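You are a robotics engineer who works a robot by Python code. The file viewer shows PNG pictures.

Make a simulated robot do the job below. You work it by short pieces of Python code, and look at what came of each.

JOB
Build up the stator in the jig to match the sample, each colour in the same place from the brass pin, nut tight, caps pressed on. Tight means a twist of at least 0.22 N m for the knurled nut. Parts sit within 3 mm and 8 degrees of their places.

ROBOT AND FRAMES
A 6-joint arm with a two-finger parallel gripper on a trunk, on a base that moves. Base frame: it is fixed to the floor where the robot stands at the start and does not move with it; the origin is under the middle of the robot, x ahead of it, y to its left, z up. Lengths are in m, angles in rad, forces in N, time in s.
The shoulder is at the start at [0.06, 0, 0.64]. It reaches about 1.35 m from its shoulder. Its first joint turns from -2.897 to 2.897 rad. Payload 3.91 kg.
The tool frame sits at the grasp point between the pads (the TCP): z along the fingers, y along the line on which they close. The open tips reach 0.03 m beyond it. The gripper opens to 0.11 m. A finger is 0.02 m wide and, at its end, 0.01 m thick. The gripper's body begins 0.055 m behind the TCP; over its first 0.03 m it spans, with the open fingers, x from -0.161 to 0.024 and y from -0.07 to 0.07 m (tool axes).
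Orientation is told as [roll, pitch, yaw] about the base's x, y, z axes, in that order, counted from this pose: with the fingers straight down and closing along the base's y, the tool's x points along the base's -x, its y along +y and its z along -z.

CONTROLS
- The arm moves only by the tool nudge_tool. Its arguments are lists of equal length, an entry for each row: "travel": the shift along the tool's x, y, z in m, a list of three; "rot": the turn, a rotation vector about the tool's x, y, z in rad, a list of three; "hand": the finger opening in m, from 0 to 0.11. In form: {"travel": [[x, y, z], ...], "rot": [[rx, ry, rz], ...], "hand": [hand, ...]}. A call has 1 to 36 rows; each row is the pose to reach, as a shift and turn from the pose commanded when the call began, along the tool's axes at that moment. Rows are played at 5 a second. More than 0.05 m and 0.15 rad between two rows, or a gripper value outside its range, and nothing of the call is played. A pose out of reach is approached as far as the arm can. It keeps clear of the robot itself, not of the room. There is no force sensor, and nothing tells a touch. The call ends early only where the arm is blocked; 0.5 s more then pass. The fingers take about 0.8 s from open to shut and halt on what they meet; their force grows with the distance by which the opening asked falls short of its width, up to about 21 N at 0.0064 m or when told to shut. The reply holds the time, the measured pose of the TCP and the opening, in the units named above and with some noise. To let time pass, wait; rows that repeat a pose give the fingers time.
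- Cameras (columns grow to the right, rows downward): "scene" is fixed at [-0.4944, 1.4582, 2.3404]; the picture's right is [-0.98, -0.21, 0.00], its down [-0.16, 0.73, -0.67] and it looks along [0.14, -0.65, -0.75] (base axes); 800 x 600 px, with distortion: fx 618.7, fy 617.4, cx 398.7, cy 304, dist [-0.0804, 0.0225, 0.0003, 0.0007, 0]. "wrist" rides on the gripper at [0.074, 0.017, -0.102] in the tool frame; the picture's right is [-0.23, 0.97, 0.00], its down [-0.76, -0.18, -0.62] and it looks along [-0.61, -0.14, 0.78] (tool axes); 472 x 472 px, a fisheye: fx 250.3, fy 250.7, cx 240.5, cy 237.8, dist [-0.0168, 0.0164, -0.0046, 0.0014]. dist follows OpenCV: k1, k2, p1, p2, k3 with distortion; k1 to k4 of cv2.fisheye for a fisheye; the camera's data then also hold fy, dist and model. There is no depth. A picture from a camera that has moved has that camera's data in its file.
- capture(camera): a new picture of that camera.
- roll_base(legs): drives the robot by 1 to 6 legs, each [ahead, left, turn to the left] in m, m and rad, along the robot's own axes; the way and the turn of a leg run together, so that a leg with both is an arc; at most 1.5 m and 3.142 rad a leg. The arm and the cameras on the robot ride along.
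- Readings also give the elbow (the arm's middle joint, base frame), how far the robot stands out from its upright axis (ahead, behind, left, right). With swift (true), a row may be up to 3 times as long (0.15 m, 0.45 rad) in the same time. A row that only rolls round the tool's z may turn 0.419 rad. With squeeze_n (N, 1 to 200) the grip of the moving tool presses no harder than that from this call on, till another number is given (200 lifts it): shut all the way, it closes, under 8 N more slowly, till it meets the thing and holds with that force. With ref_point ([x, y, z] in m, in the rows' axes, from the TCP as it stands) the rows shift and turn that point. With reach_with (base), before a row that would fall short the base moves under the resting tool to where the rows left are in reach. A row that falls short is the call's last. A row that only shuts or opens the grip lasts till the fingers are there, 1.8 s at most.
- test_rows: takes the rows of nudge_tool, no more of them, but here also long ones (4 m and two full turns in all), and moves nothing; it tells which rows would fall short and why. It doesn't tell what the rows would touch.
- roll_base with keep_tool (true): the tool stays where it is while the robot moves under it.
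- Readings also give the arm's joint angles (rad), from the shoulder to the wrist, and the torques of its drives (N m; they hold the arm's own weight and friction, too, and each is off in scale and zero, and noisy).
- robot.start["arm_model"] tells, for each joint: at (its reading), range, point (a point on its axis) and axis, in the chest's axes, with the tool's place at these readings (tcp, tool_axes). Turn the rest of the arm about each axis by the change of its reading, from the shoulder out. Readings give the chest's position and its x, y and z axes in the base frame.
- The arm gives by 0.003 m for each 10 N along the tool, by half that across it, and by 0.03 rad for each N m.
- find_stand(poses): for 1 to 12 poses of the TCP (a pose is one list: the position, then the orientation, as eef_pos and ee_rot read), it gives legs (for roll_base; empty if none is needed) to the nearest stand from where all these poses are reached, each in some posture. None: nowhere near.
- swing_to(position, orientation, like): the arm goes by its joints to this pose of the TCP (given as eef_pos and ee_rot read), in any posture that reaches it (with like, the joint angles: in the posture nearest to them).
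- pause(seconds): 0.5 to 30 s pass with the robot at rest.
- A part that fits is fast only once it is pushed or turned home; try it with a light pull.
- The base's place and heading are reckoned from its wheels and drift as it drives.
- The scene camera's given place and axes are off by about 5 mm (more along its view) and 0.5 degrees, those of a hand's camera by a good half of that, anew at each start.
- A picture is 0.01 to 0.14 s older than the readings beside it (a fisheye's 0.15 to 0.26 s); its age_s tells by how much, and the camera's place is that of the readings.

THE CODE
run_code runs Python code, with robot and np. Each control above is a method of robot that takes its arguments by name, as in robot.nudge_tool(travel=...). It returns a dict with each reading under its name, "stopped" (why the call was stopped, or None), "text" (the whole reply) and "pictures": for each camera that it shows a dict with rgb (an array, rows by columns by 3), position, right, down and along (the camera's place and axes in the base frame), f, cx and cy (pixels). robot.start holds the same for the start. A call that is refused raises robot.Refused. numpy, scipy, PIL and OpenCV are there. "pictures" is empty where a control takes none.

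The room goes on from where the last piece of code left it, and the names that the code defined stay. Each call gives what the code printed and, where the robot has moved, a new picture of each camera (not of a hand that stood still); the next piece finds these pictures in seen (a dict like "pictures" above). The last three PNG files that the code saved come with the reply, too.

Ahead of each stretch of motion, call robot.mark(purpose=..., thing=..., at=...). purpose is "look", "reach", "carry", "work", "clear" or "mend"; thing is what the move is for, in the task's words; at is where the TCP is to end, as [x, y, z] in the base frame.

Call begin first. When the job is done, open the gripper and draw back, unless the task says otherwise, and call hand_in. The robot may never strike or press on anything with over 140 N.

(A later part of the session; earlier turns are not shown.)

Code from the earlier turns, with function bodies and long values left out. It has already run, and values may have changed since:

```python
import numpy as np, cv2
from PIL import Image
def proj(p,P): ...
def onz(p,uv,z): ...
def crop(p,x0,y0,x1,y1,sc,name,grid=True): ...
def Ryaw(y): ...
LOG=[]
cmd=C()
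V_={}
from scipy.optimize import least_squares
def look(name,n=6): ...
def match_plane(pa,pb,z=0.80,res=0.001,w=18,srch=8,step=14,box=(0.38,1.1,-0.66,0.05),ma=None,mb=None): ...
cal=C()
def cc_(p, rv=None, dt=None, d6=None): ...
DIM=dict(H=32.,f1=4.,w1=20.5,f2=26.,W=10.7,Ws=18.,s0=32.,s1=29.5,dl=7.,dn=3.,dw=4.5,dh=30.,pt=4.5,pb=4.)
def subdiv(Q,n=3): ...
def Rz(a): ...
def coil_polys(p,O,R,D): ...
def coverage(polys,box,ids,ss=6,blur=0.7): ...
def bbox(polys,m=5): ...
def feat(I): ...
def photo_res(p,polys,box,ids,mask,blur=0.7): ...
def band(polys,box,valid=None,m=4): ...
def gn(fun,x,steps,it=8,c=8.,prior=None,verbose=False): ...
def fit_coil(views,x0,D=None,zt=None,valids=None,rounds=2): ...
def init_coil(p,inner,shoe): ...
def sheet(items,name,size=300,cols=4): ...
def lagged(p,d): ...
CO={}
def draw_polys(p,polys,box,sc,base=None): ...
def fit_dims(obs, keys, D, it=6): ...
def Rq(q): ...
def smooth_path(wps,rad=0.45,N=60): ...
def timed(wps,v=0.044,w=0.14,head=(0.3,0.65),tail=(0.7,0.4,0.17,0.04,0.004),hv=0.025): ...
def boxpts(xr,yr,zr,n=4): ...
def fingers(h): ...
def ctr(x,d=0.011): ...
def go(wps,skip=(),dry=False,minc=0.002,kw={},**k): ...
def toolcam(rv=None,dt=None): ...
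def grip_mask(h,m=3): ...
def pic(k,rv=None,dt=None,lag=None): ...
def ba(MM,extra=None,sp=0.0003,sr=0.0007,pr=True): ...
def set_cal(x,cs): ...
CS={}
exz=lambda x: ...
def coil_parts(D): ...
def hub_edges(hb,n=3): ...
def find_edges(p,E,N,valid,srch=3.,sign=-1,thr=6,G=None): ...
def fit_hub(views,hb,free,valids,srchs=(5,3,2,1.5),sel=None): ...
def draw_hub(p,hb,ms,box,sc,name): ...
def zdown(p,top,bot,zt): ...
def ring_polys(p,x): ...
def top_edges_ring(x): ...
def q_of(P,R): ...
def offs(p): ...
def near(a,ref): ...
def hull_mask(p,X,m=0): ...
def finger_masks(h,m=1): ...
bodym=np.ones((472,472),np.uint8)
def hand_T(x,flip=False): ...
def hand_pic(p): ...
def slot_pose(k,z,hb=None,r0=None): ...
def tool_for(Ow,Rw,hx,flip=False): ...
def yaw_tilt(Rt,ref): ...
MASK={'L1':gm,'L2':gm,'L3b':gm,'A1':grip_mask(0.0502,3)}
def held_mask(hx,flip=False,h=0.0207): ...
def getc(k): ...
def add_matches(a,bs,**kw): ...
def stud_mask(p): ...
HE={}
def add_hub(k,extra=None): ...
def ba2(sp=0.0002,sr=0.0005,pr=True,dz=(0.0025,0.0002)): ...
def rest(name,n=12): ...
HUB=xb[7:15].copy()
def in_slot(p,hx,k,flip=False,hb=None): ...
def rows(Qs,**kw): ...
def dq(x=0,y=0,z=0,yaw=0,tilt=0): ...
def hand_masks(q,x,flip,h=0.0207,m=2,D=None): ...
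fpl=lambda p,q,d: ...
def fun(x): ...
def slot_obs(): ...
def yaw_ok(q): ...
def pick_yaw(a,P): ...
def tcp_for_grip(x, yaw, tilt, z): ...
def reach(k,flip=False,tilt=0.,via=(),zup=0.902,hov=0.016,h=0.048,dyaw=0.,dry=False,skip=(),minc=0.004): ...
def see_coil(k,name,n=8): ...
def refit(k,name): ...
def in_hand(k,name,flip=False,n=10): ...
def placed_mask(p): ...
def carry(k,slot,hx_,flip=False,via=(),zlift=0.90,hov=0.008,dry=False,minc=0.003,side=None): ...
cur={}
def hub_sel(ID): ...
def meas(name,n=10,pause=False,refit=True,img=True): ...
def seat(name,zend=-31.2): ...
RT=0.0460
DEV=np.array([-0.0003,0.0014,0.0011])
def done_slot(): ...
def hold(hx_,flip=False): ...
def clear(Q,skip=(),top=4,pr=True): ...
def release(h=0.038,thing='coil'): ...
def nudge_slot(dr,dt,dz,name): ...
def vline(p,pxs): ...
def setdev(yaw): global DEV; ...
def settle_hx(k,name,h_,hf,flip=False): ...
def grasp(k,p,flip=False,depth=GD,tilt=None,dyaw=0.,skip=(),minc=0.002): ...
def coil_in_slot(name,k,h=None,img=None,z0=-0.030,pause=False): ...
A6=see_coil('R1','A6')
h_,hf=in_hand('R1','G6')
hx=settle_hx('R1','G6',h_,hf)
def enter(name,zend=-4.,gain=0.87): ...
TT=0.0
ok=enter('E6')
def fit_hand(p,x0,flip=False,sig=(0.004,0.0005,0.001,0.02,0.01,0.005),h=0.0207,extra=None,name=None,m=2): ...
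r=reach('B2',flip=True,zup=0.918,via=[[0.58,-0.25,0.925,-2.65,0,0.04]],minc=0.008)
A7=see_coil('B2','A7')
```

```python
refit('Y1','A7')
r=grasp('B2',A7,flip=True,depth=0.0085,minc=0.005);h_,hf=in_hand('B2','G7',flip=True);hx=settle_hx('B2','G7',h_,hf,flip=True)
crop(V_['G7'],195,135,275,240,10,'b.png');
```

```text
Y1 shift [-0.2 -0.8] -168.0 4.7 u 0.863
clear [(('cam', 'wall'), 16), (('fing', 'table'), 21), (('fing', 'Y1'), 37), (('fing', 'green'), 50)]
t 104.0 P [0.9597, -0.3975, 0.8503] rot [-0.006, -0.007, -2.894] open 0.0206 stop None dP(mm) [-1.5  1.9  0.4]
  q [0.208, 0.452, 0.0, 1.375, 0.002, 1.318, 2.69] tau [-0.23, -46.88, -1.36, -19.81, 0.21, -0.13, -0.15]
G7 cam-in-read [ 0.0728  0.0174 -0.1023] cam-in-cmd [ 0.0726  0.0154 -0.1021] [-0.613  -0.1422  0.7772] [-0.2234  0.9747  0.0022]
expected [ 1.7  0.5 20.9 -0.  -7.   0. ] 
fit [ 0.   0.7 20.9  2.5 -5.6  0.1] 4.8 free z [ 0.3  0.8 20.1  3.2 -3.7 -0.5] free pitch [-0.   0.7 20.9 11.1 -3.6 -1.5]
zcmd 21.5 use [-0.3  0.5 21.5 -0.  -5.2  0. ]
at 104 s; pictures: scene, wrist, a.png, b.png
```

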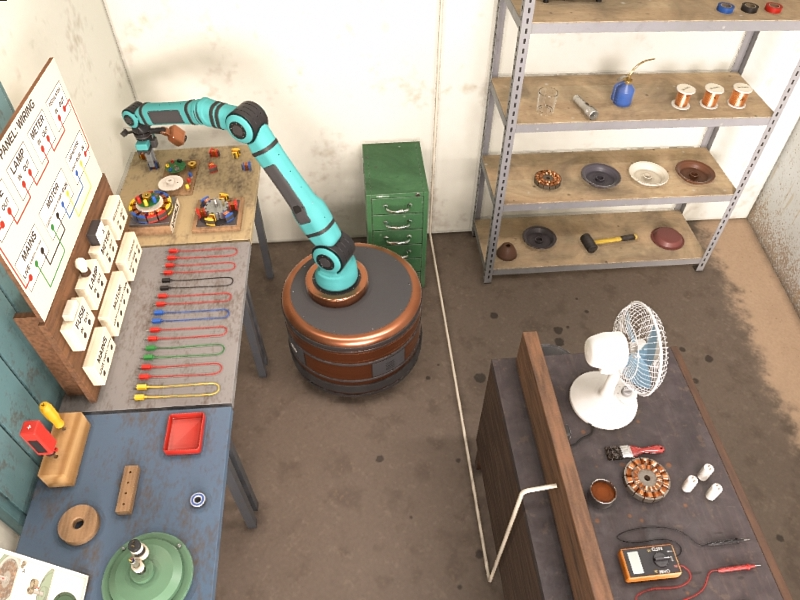

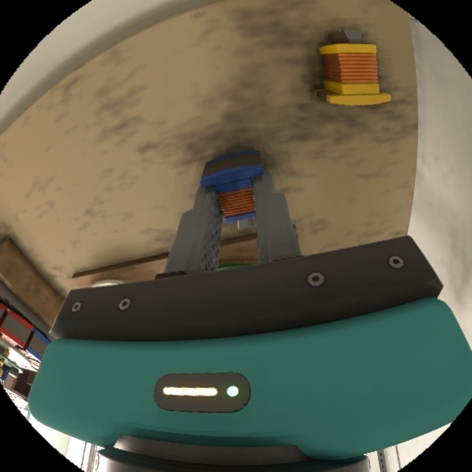

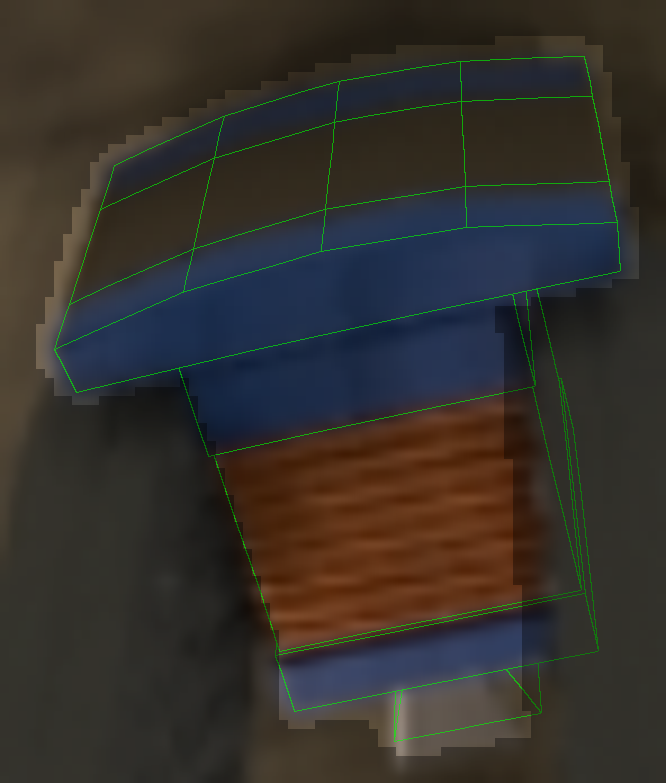

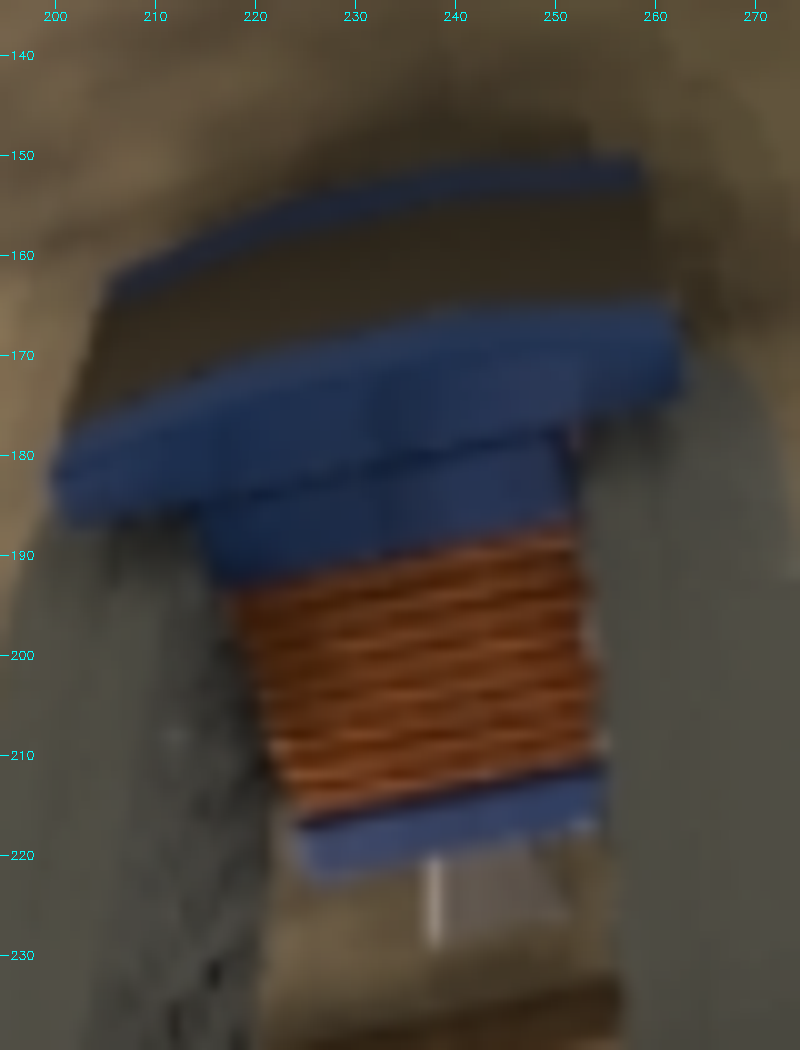

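```python
DIM1=dict(DIM)
def coil_parts(D):
    def rect(a,b,w): return np.array([(a,-w),(b,-w),(b,w),(a,w)])
    H=D['H'];ys=np.linspace(-D['Ws'],D['Ws'],5);x0=D.get('x0',0.)
    shoe=np.array([(D['f2'],-D['Ws']+0.4)]+[(D['s0']-(D['s0']-D['s1'])*(y/D['Ws'])**2,y) for y in ys]+[(D['f2'],D['Ws']-0.4)])
    dove=np.array([(-D['dl'],-D['dw']),(0,-D['dn']),(0,D['dn']),(-D['dl'],D['dw'])]);bv=D.get('bv',0.)
    return [((-D['dl'],0),[(dove,D.get('db',0.),D['dh'],'s')]),((0,D['f1']),[(rect(0,D['f1'],D['W']),bv,H-bv,'p')]),((D['f1'],D['w1']),[(rect(D['f1'],D['w1'],D['Wc']),D['rc'],H-D['rc'],'c')]),
            ((D['w1'],D['f2']),[(rect(D['w1'],D['f2'],D['W']),bv,H-bv,'p')]),((D['f2'],D['s0']),[(shoe,bv,D['pb'],'p'),(shoe,D['pb'],H-D['pt'],'s'),(shoe,H-D['pt'],H-bv,'p')])]
def hmask(q,x,flip,m=3):
    fl,fr=finger_masks(0.0207);O,R=hand_T(x,flip);body=hull_mask(q,O+boxpts((0,DIM['f2']),(-DIM['W'],DIM['W']),(29,30))@R.T/1000,-1)
    if flip:
        front=hull_mask(q,O+boxpts((DIM['f2'],DIM['s1']),(-DIM['Ws'],DIM['Ws']),(0,30))@R.T/1000,1);v=(bodym>0)&((fr==0)|(front>0))&((fl==0)|(body>0)|(front>0))
    else:
        body|=hull_mask(q,O+boxpts((0,1),(-DIM['W'],DIM['W']),(0,30))@R.T/1000,-1);v=(bodym>0)&(fr==0)&((fl==0)|(body>0))
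    pl=coil_polys(q,O,R,DIM);box=bbox(pl);return box,band(pl,box,v.astype(np.uint8),m)
hv=[('G7',hx.copy(),True,2.),('H1b',np.array([0.0003,0.0006,0.0154,0,-0.006,0]),False,1.),('H2',np.array([-0.0013,0.0005,0.0182,0,-0.006,0]),False,1.),('H5',np.array([-0.0008,0.0004,0.0193,0,-0.006,0]),False,1.),('G6',np.array([-0.0012,0.0005,0.0191,0,-0.006,0]),False,1.)]
hq=[hand_pic(V_[k]) for k,_,_,_ in hv];hm=[hmask(q,x,f) for q,(k,x,f,w) in zip(hq,hv)]
far=[(getc(n_),fit_coil([getc(n_)],CO[k],valids=[MASK[n_]])[0],MASK[n_]) for k,n_ in(('B2','A7'),('B2','A2'),('Y1','A2'),('Y1','A7'),('B3','A3'),('R1','A4'),('R4','A5'))]
fb=[bbox(fpl(p,q,DIM)) for p,q,v in far];fm=[band(fpl(p,q,DIM),b,v,3) for (p,q,v),b in zip(far,fb)];idss=[{} for i in range(20)];cache={}
D0=dict(DIM,db=1.0,bv=0.2,dh=27.,dl=7.0);keys=[k for k in D0 if k!='H'];nk=len(keys)
def fun(x):
    d=dict(D0);d.update(zip(keys,x[:nk]));y=x[nk:];out=[]
    for i,(q,(b,m),(k,h,f,w)) in enumerate(zip(hq,hm,hv)):
        key=(i,tuple(x[:nk]),tuple(y[2*i:2*i+2]))
        if key not in cache: h=h.copy();h[:2]=y[2*i:2*i+2];cache[key]=w*photo_res(q,coil_polys(q,*hand_T(h,f),d),b,idss[i],m)
        out.append(cache[key])
    for i,((p,_,v),q) in enumerate(zip(far,y[2*len(hv):].reshape(-1,3))):
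        key=(i+9,tuple(x[:nk]),tuple(q))
        if key not in cache: cache[key]=photo_res(p,fpl(p,q,d),fb[i],idss[i+9],fm[i])
        out.append(cache[key])
    return np.concatenate(out)
x0=np.r_[[D0[k] for k in keys],np.ravel([h[:2] for _,h,_,_ in hv]),np.ravel([q for p,q,v in far])]
x,e=gn(fun,x0,[0.2]*nk+[1.5e-4]*(2*len(hv))+[2e-4,2e-4,0.012]*len(far),it=14,prior=lambda x:(x[:nk]-x0[:nk])*3)
DIM2=dict(D0);DIM2.update({k:float(v) for k,v in zip(keys,x)});print({k:round(v,1) for k,v in DIM2.items()},e);print(x[nk:nk+10]*1000,'\n',x0[nk:nk+10]*1000)
it=[]
for i,(q,(k,h,f,w)) in enumerate(zip(hq,hv)): h=h.copy();h[:2]=x[nk+2*i:][:2];it.append((q,coil_polys(q,*hand_T(h,f),DIM2)))
sheet(it[:2]+[(p,fpl(p,q,DIM2)) for (p,_,_),q in list(zip(far,x[nk+10:].reshape(-1,3)))[1:3]],'a.png',size=600,cols=2)
```

```text
{'H': 30.0, 'f1': 4.6, 'w1': 20.0, 'f2': 25.9, 'W': 10.2, 'Ws': 17.3, 's0': 31.7, 's1': 29.3, 'dl': 7.0, 'dn': 2.5, 'dw': 5.0, 'dh': 27.3, 'pt': 5.5, 'pb': 7.4, 'Wc': 9.7, 'rc': 0.4, 'db': 1.4, 'bv': 0.2} 5.156069904436724
[-0.5664  0.4936  0.5088  0.7301 -1.1882  0.4494 -0.5997  0.4788 -1.0055  0.6045] 
 [-0.2855  0.5122  0.3     0.6    -1.3     0.5    -0.8     0.4    -1.2     0.5   ]
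at 104 s; pictures: a.png
```

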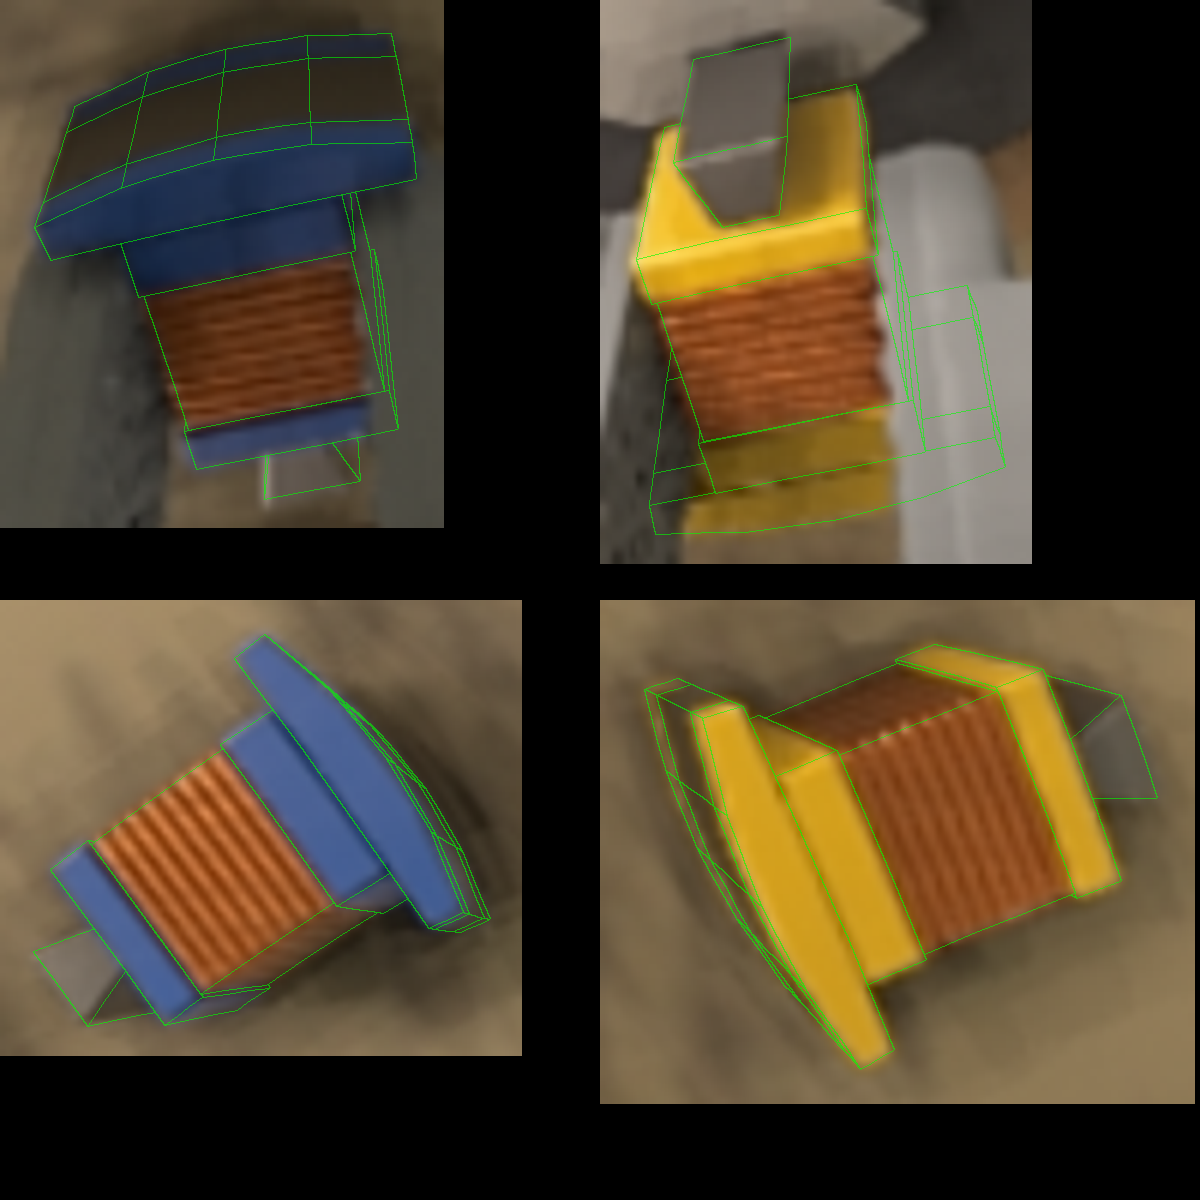

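```python
assert abs(LOG[-1]['opening']-0.0205)<0.001
def setdev(yaw):
    global DEV;DEV=np.array([-0.0003,0.0018,0.0006])+Ryaw(yaw)@np.array([-0.0013,-0.0003,0])
setdev(HUB[3])
r=carry('B2',6,hx,flip=True,zlift=0.915,via=[[0.53,-0.245,0.93,-0.35,0,0]]);meas('H7',pause=True)
p=cc_(V_['H7']);draw_hub(p,V_['H7']['hb'],V_['H7']['ms'],(130,120,340,275),6,'a.png');
```

```text
clear [(('held', 'hub'), 8), (('held', 'slot7'), 8), (('held', 'slot5'), 10), (('held', 'pin'), 10)]
t 110.7 P [0.4985, -0.1623, 0.9098] rot [0.004, 0.004, 0.024] open 0.0206 stop None dP(mm) [-1.2  1.2  0.1]
  q [-0.169, -0.368, 0.0, 2.196, 0.003, 1.316, 0.147] tau [0.05, -2.08, -1.72, -21.76, 0.33, -0.4, -0.16]
H7 cam-in-read [ 0.0733  0.0171 -0.1026] cam-in-cmd [ 0.0741  0.0178 -0.1029] [-0.6035 -0.1401  0.7849] [-0.2288  0.9735 -0.0022]
   hub [ -0.35  -1.03  -1.23 -14.49] 21 0.16 hand [-0.3  0.6 21.4  3.9 -3.6 -0.2] 5.3 
   SLOT r,t,z [48.06  1.89  8.78] rot [-3.1 -7.4 11.4] dev [0.27 1.51 1.45]
at 111 s; pictures: scene, wrist, b.png, a.png
```

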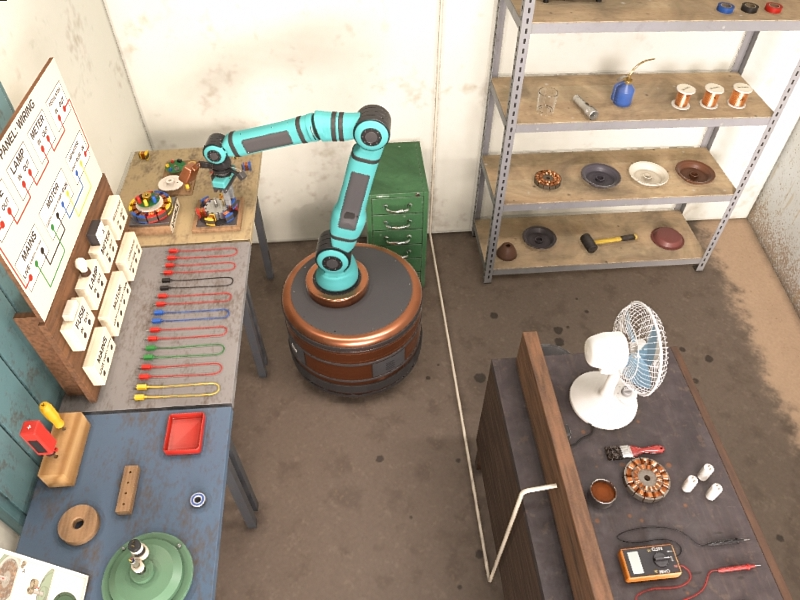

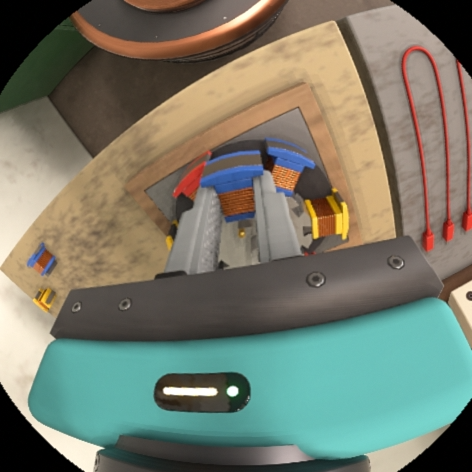

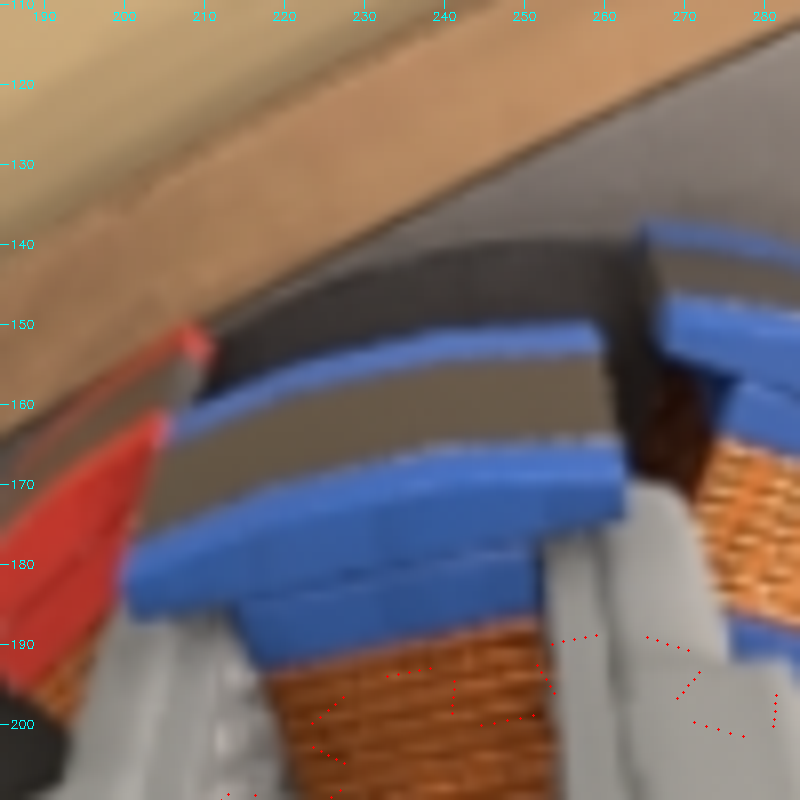

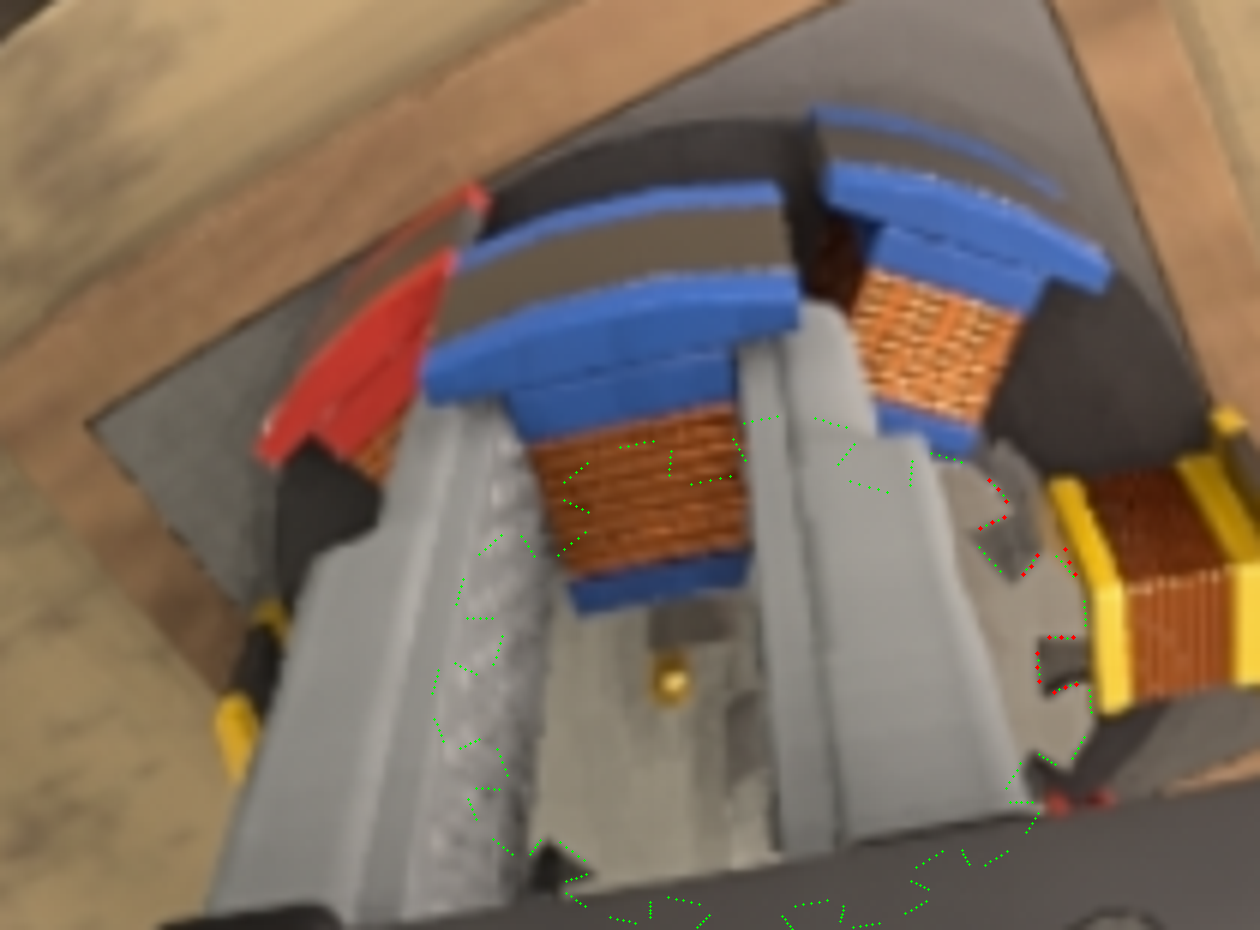

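```python
JV=['H1b','H2','E3b','H4','H5','H6']
for k in JV[1:]:
    HE[k]=V_[k]['ms']
HE['H7']=V_['H7']['ms']
def hubcam(k):
    P_=V_[k];q=cc_(P_)
    if 'hb' in P_ and k!='H7': d=(P_['hb']-HUB)[:3];q['position']=q['position']-d
    return q
MJ={};allv=JV+['H7']
for i,a in enumerate(allv):
    for b in allv[:i]:
        m=match_plane(hubcam(a),hubcam(b),z=cal.zt,w=12,step=8,srch=5,ma=MASK[a],mb=MASK[b],box=(0.38,0.76,-0.45,-0.02))
        if len(m)>=4: MJ[a,b]=m;print(a,b,len(m),np.round(np.median(m[:,6:8],0),2),end=' | ')
def blob(p,P,rad=4.5):
    # centre of the brass pin's top by colour
    u=proj(p,P)[0]
    x0,y0=int(u[0])-12,int(u[1])-12;return crop(p,x0,y0,x0+25,y0+25,12,'/tmp/x.png'),u
PIN=np.array([0.5333,-0.1668,0.8765])
ims=[]
for k in allv:
    a,u=blob(hubcam(k),PIN);ims.append(a);print(k,u)
ims.append(ims[0]*0);Image.fromarray(np.vstack([np.hstack(ims[:4]),np.hstack(ims[4:])])).save('a.png')
```

```text
H2 H1b 7 [-0.1  -0.12] | E3b H1b 16 [ 0.74 -0.25] | E3b H2 31 [-0.14  0.46] | H4 H2 17 [0.06 0.49] | H4 E3b 7 [-0.11 -0.43] | H5 H1b 52 [0.02 0.33] | H5 H2 46 [-0.09 -0.33] | H5 E3b 5 [0.25 0.94] | H6 H1b 13 [-0.71  0.39] | H6 H2 118 [-0.69 -0.56] | H6 H4 4 [-0.52 -1.32] | H6 H5 105 [-0.57  0.02] | H7 H2 97 [1.16 0.87] | H7 H4 4 [1.08 0.88] | H7 H5 34 [1.21 1.34] | H7 H6 213 [1.79 1.52] | H1b [160.1357 129.7637]
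H2 [162.1475  73.6356]
E3b [262.7371  71.3386]
H4 [253.0489 122.7587]
H5 [213.431   44.5053]
H6 [209.539  145.6465]
H7 [242.0468 235.0851]
at 111 s; pictures: x.png, a.png
```

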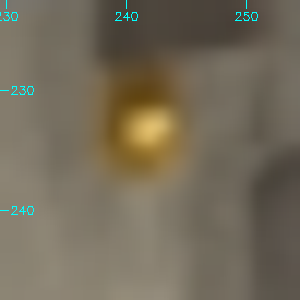

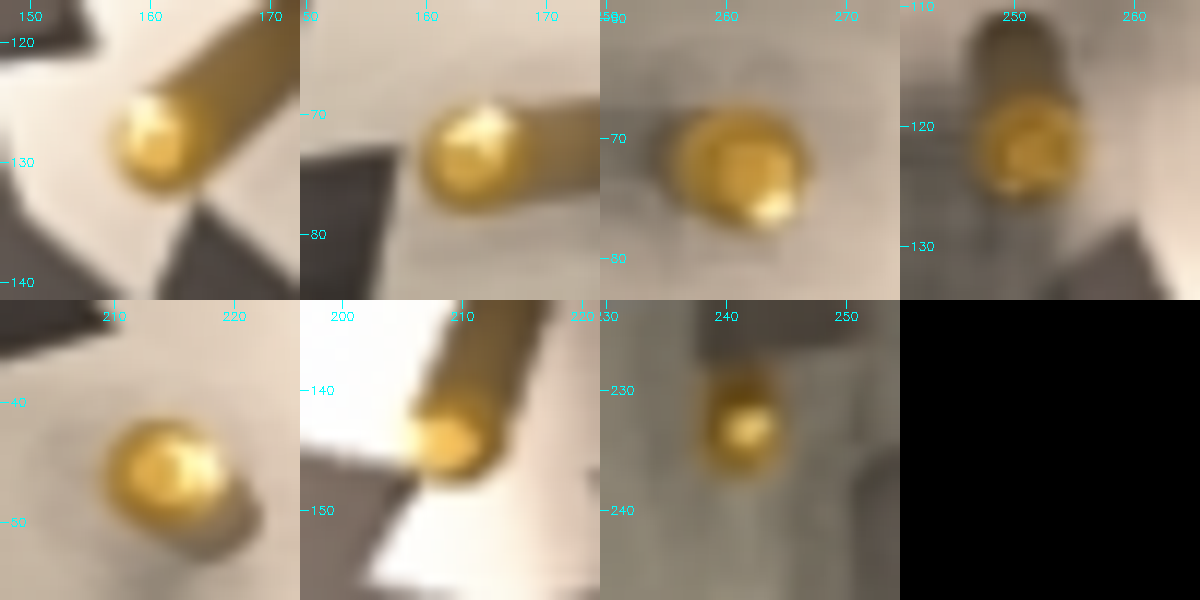

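```python
PINU={'H1b':(161.3,129.0),'H2':(163.3,74.2),'E3b':(262.2,72.8),'H4':(251.2,122.5),'H5':(213.5,45.7),'H6':(209,144.5),'H7':(241.8,234.0)}
def ba3(names,MJ,HE_,PINU,sp=0.0012,sr=0.003):
    n0=7+3
    def cams(x): return {k:cc_(V_[k],cal.rv,cal.dt,x[n0+6*i:][:6]) for i,k in enumerate(names)}
    sub={ab:m[np.linspace(0,len(m)-1,min(len(m),60)).astype(int)] for ab,m in MJ.items()}
    def f(x):
        cs=cams(x);out=[]
        for (a,b),m in sub.items():
            A,B=cs[a],cs[b];Pa=onz(A,m[:,:2],x[0]);Pb=onz(B,m[:,2:4],x[0])
            sg=np.hypot(np.linalg.norm(Pa-A['position'],axis=1),np.linalg.norm(Pb-B['position'],axis=1))/250*0.15
            out.append(((Pa-Pb)[:,:2]/sg[:,None]).ravel()*min(1,np.sqrt(25/len(m))))
        E,_,_=hub_edges(HUB)
        for k in names:
            u,n,ok,b=HE_[k];out.append(((proj(cs[k],E[ok])-u[ok])*n[ok]).sum(1)/0.15*min(1,np.sqrt(50/ok.sum())))
            if k in PINU: out.append((proj(cs[k],x[7:10])[0]-PINU[k])/0.4)
        d=x[n0:].reshape(-1,6)
        return np.r_[np.concatenate(out),x[1:7]/0.001,(d[:,:3]/sp).ravel(),(d[:,3:]/sr).ravel()]
    o=least_squares(f,np.r_[cal.zt,np.zeros(6),PIN,np.zeros(6*len(names))],loss='soft_l1',x_scale=0.001,max_nfev=30);x=o.x;sd=np.sqrt(np.diag(np.linalg.inv(o.jac.T@o.jac)));cs=cams(x)
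    print('zt',x[0],'pin',x[7:10],sd[7:10]*1000)
    for i,k in enumerate(names): print(k,np.round(x[n0+6*i:][:6]*1000,2),np.round(sd[n0+6*i:][:6]*1000,2),np.round(proj(cs[k],x[7:10])[0]-PINU[k],1) if k in PINU else '')
    return x,cs
xj,cj=ba3(allv,MJ,HE,PINU);PIN=xj[7:10].copy()
for k,sl in(('H2',11),('E3b',3),('H4',5),('H5',1),('H6',7)): print(k,in_slot(cj[k],V_[k]['hx'],sl),V_[k]['pos'])
h7=cur['hxm'].copy();h7b=h7.copy();h7b[3]=0.002;print('H7',in_slot(cj['H7'],h7,6,True),in_slot(cj['H7'],h7b,6,True))
draw_hub(cj['H7'],HUB,None,(130,120,340,275),6,'a.png');
```

```text
zt 0.7995574375749782 pin [ 0.5338 -0.1665  0.8758] [0.1464 0.1203 0.4715]
H1b [ 0.2   0.02 -0.01 -0.19  1.57 -0.09] [0.07 0.07 0.08 1.11 1.13 0.38] [-0.4 -0.2]
H2 [ 0.5   0.48  0.17  3.25 -1.84  0.43] [0.07 0.07 0.08 0.98 1.   0.31] [ 0.3 -0.6]
E3b [ 0.84  0.35  1.35  7.41 -0.49 -0.02] [0.06 0.07 0.09 1.16 0.97 0.43] [-0.5 -0.2]
H4 [ 1.25  0.08  0.25  6.89  0.03 -0.28] [0.09 0.09 0.12 1.22 1.31 0.41] [ 0.5 -0.1]
H5 [ 1.42 -0.49 -0.76  1.94 -0.53  0.66] [0.07 0.07 0.09 1.04 1.01 0.36] [ 0.5 -0. ]
H6 [ 1.02  0.21 -1.28  1.8   6.09 -1.07] [0.08 0.07 0.09 1.03 1.19 0.35] [0.3 0. ]
H7 [ 0.62  0.64 -0.28  3.22 -4.07  4.05] [0.14 0.13 0.16 1.18 1.14 0.74] [-0.7  0.4]
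H2 (array([46.0087, -0.7127,  8.9595]), array([ 0.0034, -0.0035,  0.0004])) [45.975  -0.6892  9.1305]
E3b (array([45.9105, -0.0344, -1.9329]), array([ 0.0013, -0.0088,  0.0014])) [45.9536 -0.0719 -2.3299]
H4 (array([46.2672,  2.3878,  7.8233]), array([-0.0036, -0.0047,  0.0063])) [46.3039  2.312   7.7027]
H5 (array([44.5277, -1.4949,  7.4584]), array([ 0.0075, -0.0028,  0.0052])) [44.5383 -1.5431  7.4561]
H6 (array([48.2959,  0.3357,  7.7167]), array([-0.0044, -0.0075,  0.0003])) [48.3348  0.3004  7.5309]
H7 (array([47.6029,  1.3821,  7.338 ]), array([-0.0062, -0.0032,  0.001 ])) (array([47.5459,  1.3824,  7.3622]), array([-0.0062, -0.0013,  0.0009]))
at 111 s; pictures: a.png
```

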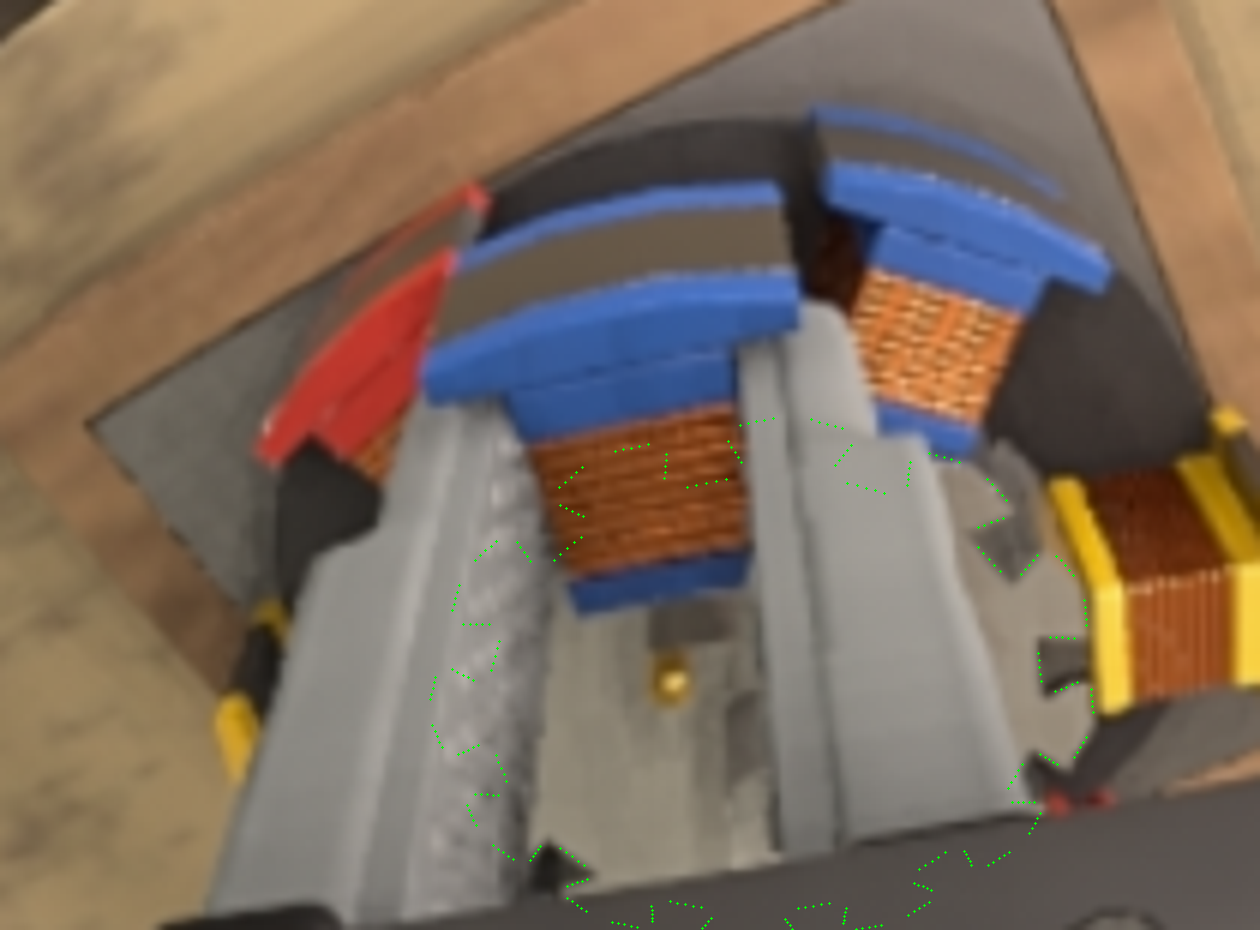

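```python
CS.update(cj)
def reg(name,refs,hub=True,box=(0.38,0.76,-0.45,-0.02)):
    q0=cc_(V_[name]);ms_={b:match_plane(q0,CS[b],z=0.7995,w=12,step=8,srch=6,ma=MASK[name],mb=MASK[b],box=box) for b in refs};ms_={b:m for b,m in ms_.items() if len(m)>=4}
    E,N,ID=hub_edges(HUB);x=np.zeros(6)
    for rd in range(2):
        he=find_edges(cc_(V_[name],d6=x),E,N,MASK[name]&stud_mask(q0),2.,thr=12) if hub and rd else None
        def f(x):
            A=cc_(V_[name],d6=x);out=[((onz(A,m[:,:2],0.7995)-onz(CS[b],m[:,2:4],0.7995))[:,:2]/0.0002).ravel()*min(1,np.sqrt(25/len(m))) for b,m in ms_.items()]
            if he is not None:
                ok=he[2]&hub_sel(ID);out.append(((proj(A,E[ok])-he[0][ok])*he[1][ok]).sum(1)/0.15*min(1,np.sqrt(50/max(1,ok.sum()))))
            return np.r_[np.concatenate(out),x[:3]/0.0012,x[3:]/0.003]
        x=least_squares(f,x,loss='soft_l1',x_scale=0.001).x
    CS[name]=cc_(V_[name],d6=x);print('reg',{b:len(m) for b,m in ms_.items()},np.round(x*1000,2));return CS[name]
def enter_rows(zend=-5.5,gain=0.87):
    pos=cur['pos'];Rs=Rz(HUB[3]+cur['slot']*np.pi/6);d=gain*Rs@np.array([RT*1000-pos[0],TT*1000-pos[1],0])/1000;q0=cmd.q.copy();z0=pos[2]
    zs=[z0-(z0-1.5)*0.3,z0-(z0-1.5)*0.7,1.5,-1.2,zend+1.2,zend+0.15,zend];fs=[0.5,1,1,1,1,1,1]
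    print('corr mm',d*1000);r=rows([q0+dq(*(d*f))+dq(z=(z-z0)/1000) for f,z in zip(fs,zs)]);cur['zc']=zend;cur['hx']=cur['hxm'].copy()
cur['pos']=np.array([47.55,1.38,7.35]);cur['hxm']=h7b
enter_rows();look('E7',10);MASK['E7']=MASK['H7'];p=reg('E7',['H7','H6','H5']);print(in_slot(p,h7b,6,True));print(fit_hand(V_['E7'],h7b,True,sig=(0.004,0.0005,0.00005,0.05,0.002,0.001))[0]*1000)
crop(V_['E7'],160,120,330,260,7,'a.png');
```

```text
corr mm [1.3127 1.2396 0.    ]
t 113.0 P [0.4997, -0.1607, 0.8975] rot [0.002, 0.006, 0.024] open 0.0206 stop None dP(mm) [-1.3  1.6  0.7]
  q [-0.173, -0.36, 0.0, 2.213, 0.003, 1.29, 0.152] tau [0.05, -3.38, -1.3, -21.67, 0.31, -0.27, -0.08]
E7 cam-in-read [ 0.0751  0.0172 -0.1009] cam-in-cmd [ 0.0758  0.0187 -0.1021] [-0.6035 -0.1399  0.785 ] [-0.2277  0.9737 -0.0015]
reg {'H7': 213, 'H6': 191, 'H5': 24} [ 2.28  0.23  1.25  2.66 -4.03  3.15]
(array([46.2554, -0.2302, -4.8276]), array([-0.005 , -0.0016,  0.0011]))
[-0.2354  0.6153 21.3991 19.2468 -1.7505  0.0458]
at 113 s; pictures: scene, wrist, a.png
```

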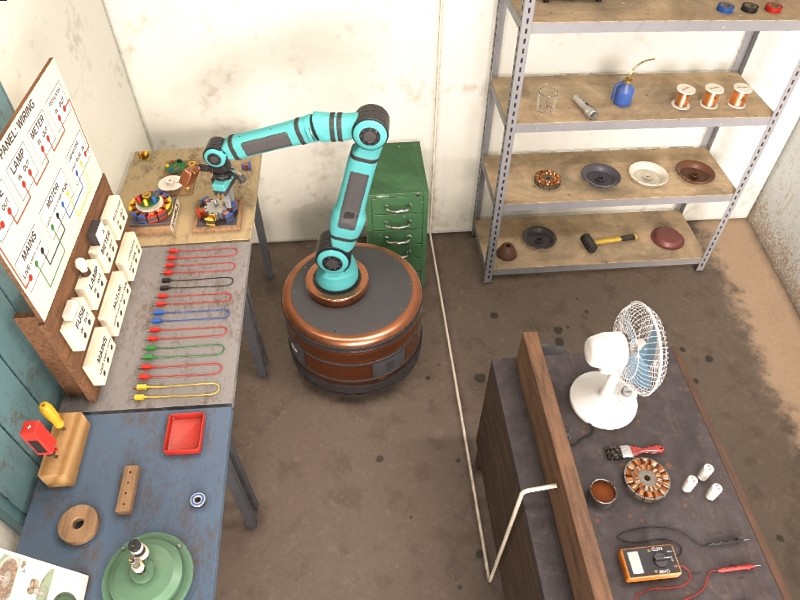

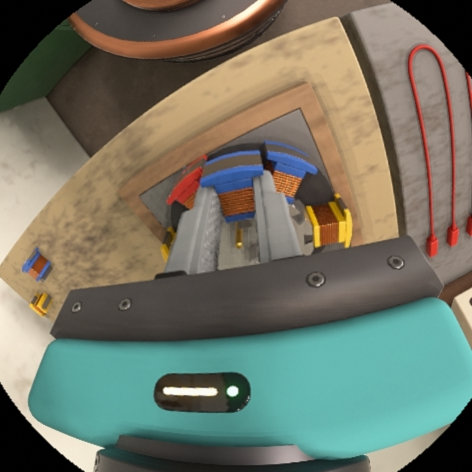

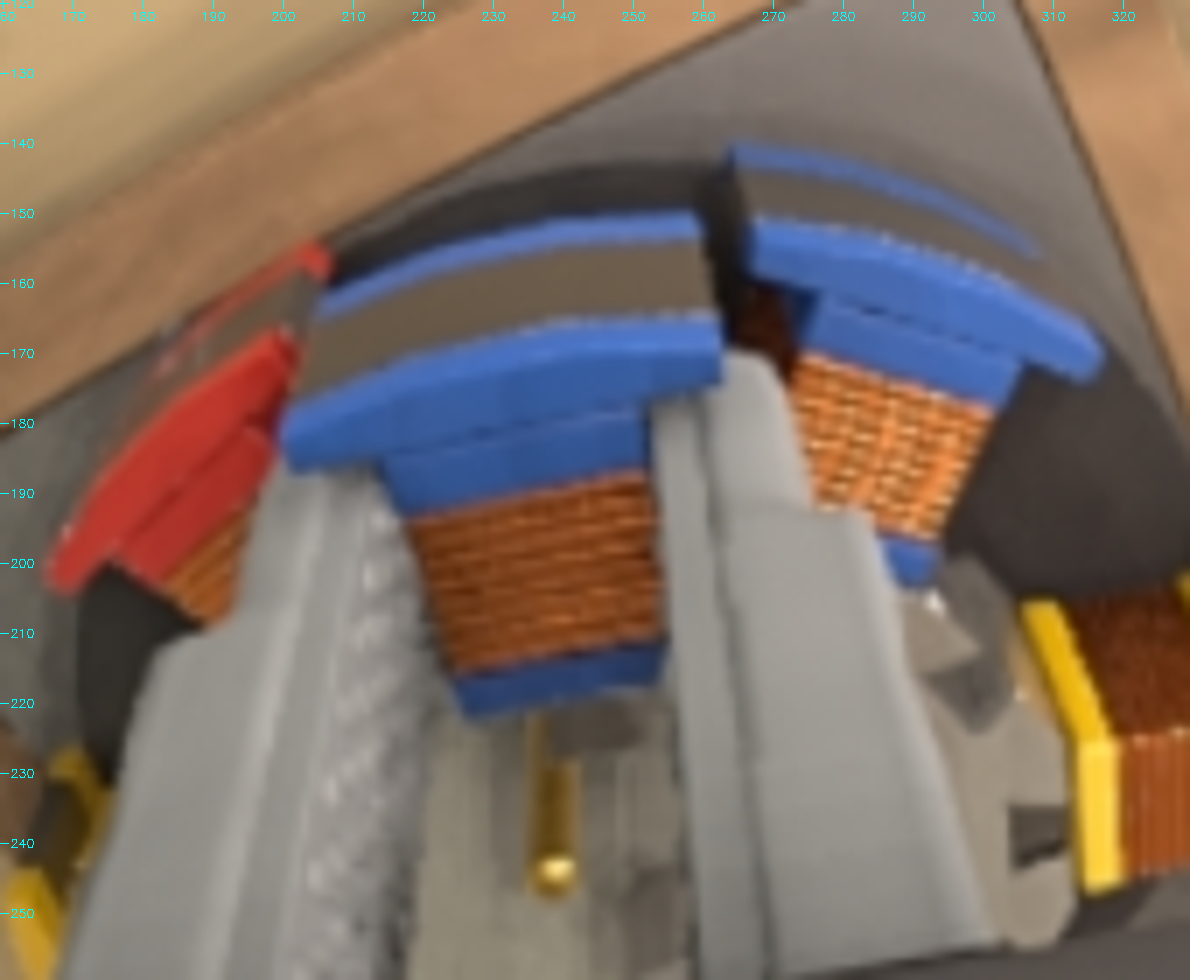

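```python
seat('S7',-20.2);release(h=0.030,thing='blue coil');done_slot();look('Z7',10);MASK['Z7']=grip_mask(0.03,3)&MASK['H7'];p=reg('Z7',['E7','H7','H6'])
def coil_z(p,k,h,img=None):
    g=grip_mask(h,1);a=HUB[3]+k*np.pi/6;Rs=Rz(a);res=[]
    pl=lambda x:coil_polys(p,HUB[:3]+Rs@np.array([x[0],x[1],x[2]]),Rs@Rz(x[3]),DIM)
    if img:
        b=(180,125,300,245);ims=[draw_polys(p,[q for q in pl([0.0456,0,z,0]) if q[0][-1]=='t' and q[0][1]!=0 or q[0][-1]=='t' and q[0][0]<4],b,5) for z in(-0.030,-0.020)];Image.fromarray(np.hstack(ims)).save(img)
coil_z(p,6,0.03,'a.png')
```

```text
t 114.2 P [0.4986, -0.1599, 0.8831] rot [0.004, 0.004, 0.024] open 0.0206 stop None dP(mm) [-2.4  2.4  0.7]
  q [-0.171, -0.354, 0.0, 2.238, 0.003, 1.262, 0.148] tau [-0.34, -2.2, -1.09, -21.13, 0.22, -0.37, -0.15]
t 114.8 P [0.4984, -0.16, 0.8831] rot [0.004, 0.006, 0.024] open 0.0304 stop None dP(mm) [-2.6  2.3  0.7]
  q [-0.171, -0.356, 0.0, 2.238, 0.003, 1.264, 0.148] tau [-0.73, -1.82, -1.4, -20.01, 0.19, -0.22, -0.08]
Z7 cam-in-read [ 0.0734  0.0155 -0.1022] cam-in-cmd [ 0.0753  0.0175 -0.1034] [-0.6018 -0.1388  0.7865] [-0.2272  0.9739 -0.0019]
reg {'E7': 178, 'H7': 178, 'H6': 153} [ 2.02  1.09 -0.09  1.97 -5.62  2.71]
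at 115 s; pictures: scene, wrist, a.png
```

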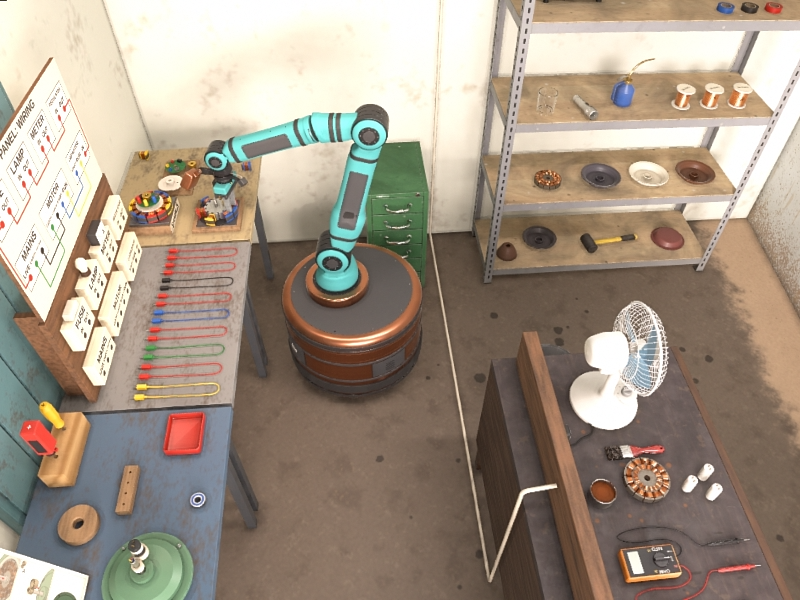

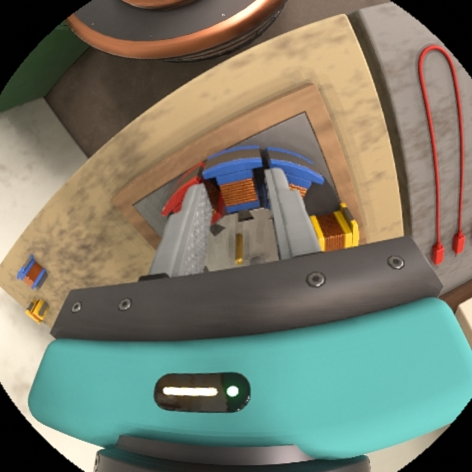

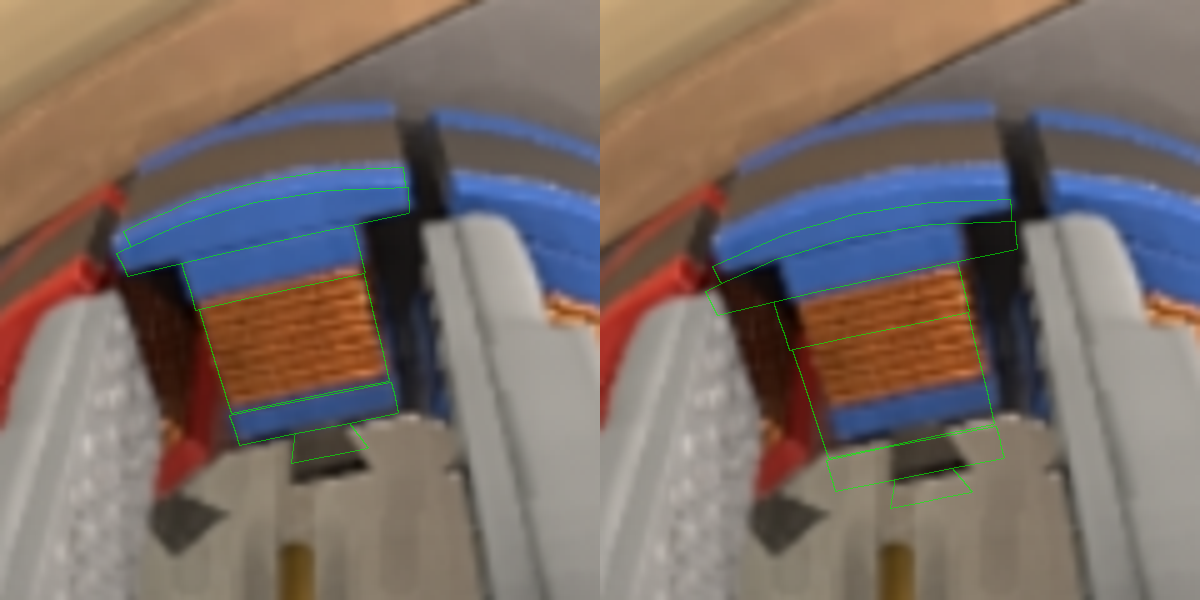

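```python
r=reach('R2',zup=0.918,via=[[0.535,-0.24,0.922,0.04,0,0.038]]);A8=see_coil('R2','A8')
```

```text
clear [(('fing', 'pin'), 13), (('fing', 'R2'), 17), (('fing', 'stud'), 30), (('fing', 'R3'), 47)]
t 118.7 P [0.7377, -0.528, 0.875] rot [0.002, 0.004, 0.081] open 0.0475 stop None dP(mm) [-1.4  1.2 -0.3]
  q [0.464, 0.162, 0.0, 1.74, 0.0, 1.239, -0.545] tau [-0.46, -31.5, -1.11, -20.73, 0.34, -0.44, -0.07]
A8 cam-in-read [ 0.0727  0.0173 -0.102 ] cam-in-cmd [ 0.0736  0.0184 -0.102 ] [-0.6052 -0.1405  0.7836] [-0.2262  0.9741 -0.    ]
R2 shift mm [-0.4 -0.2] deg -0.7 err 4.11 offs [array([ 0.5,  1.1, -0.6]), array([0.2, 1.9, 0.1])]
at 119 s; pictures: scene, wrist, a.png
```

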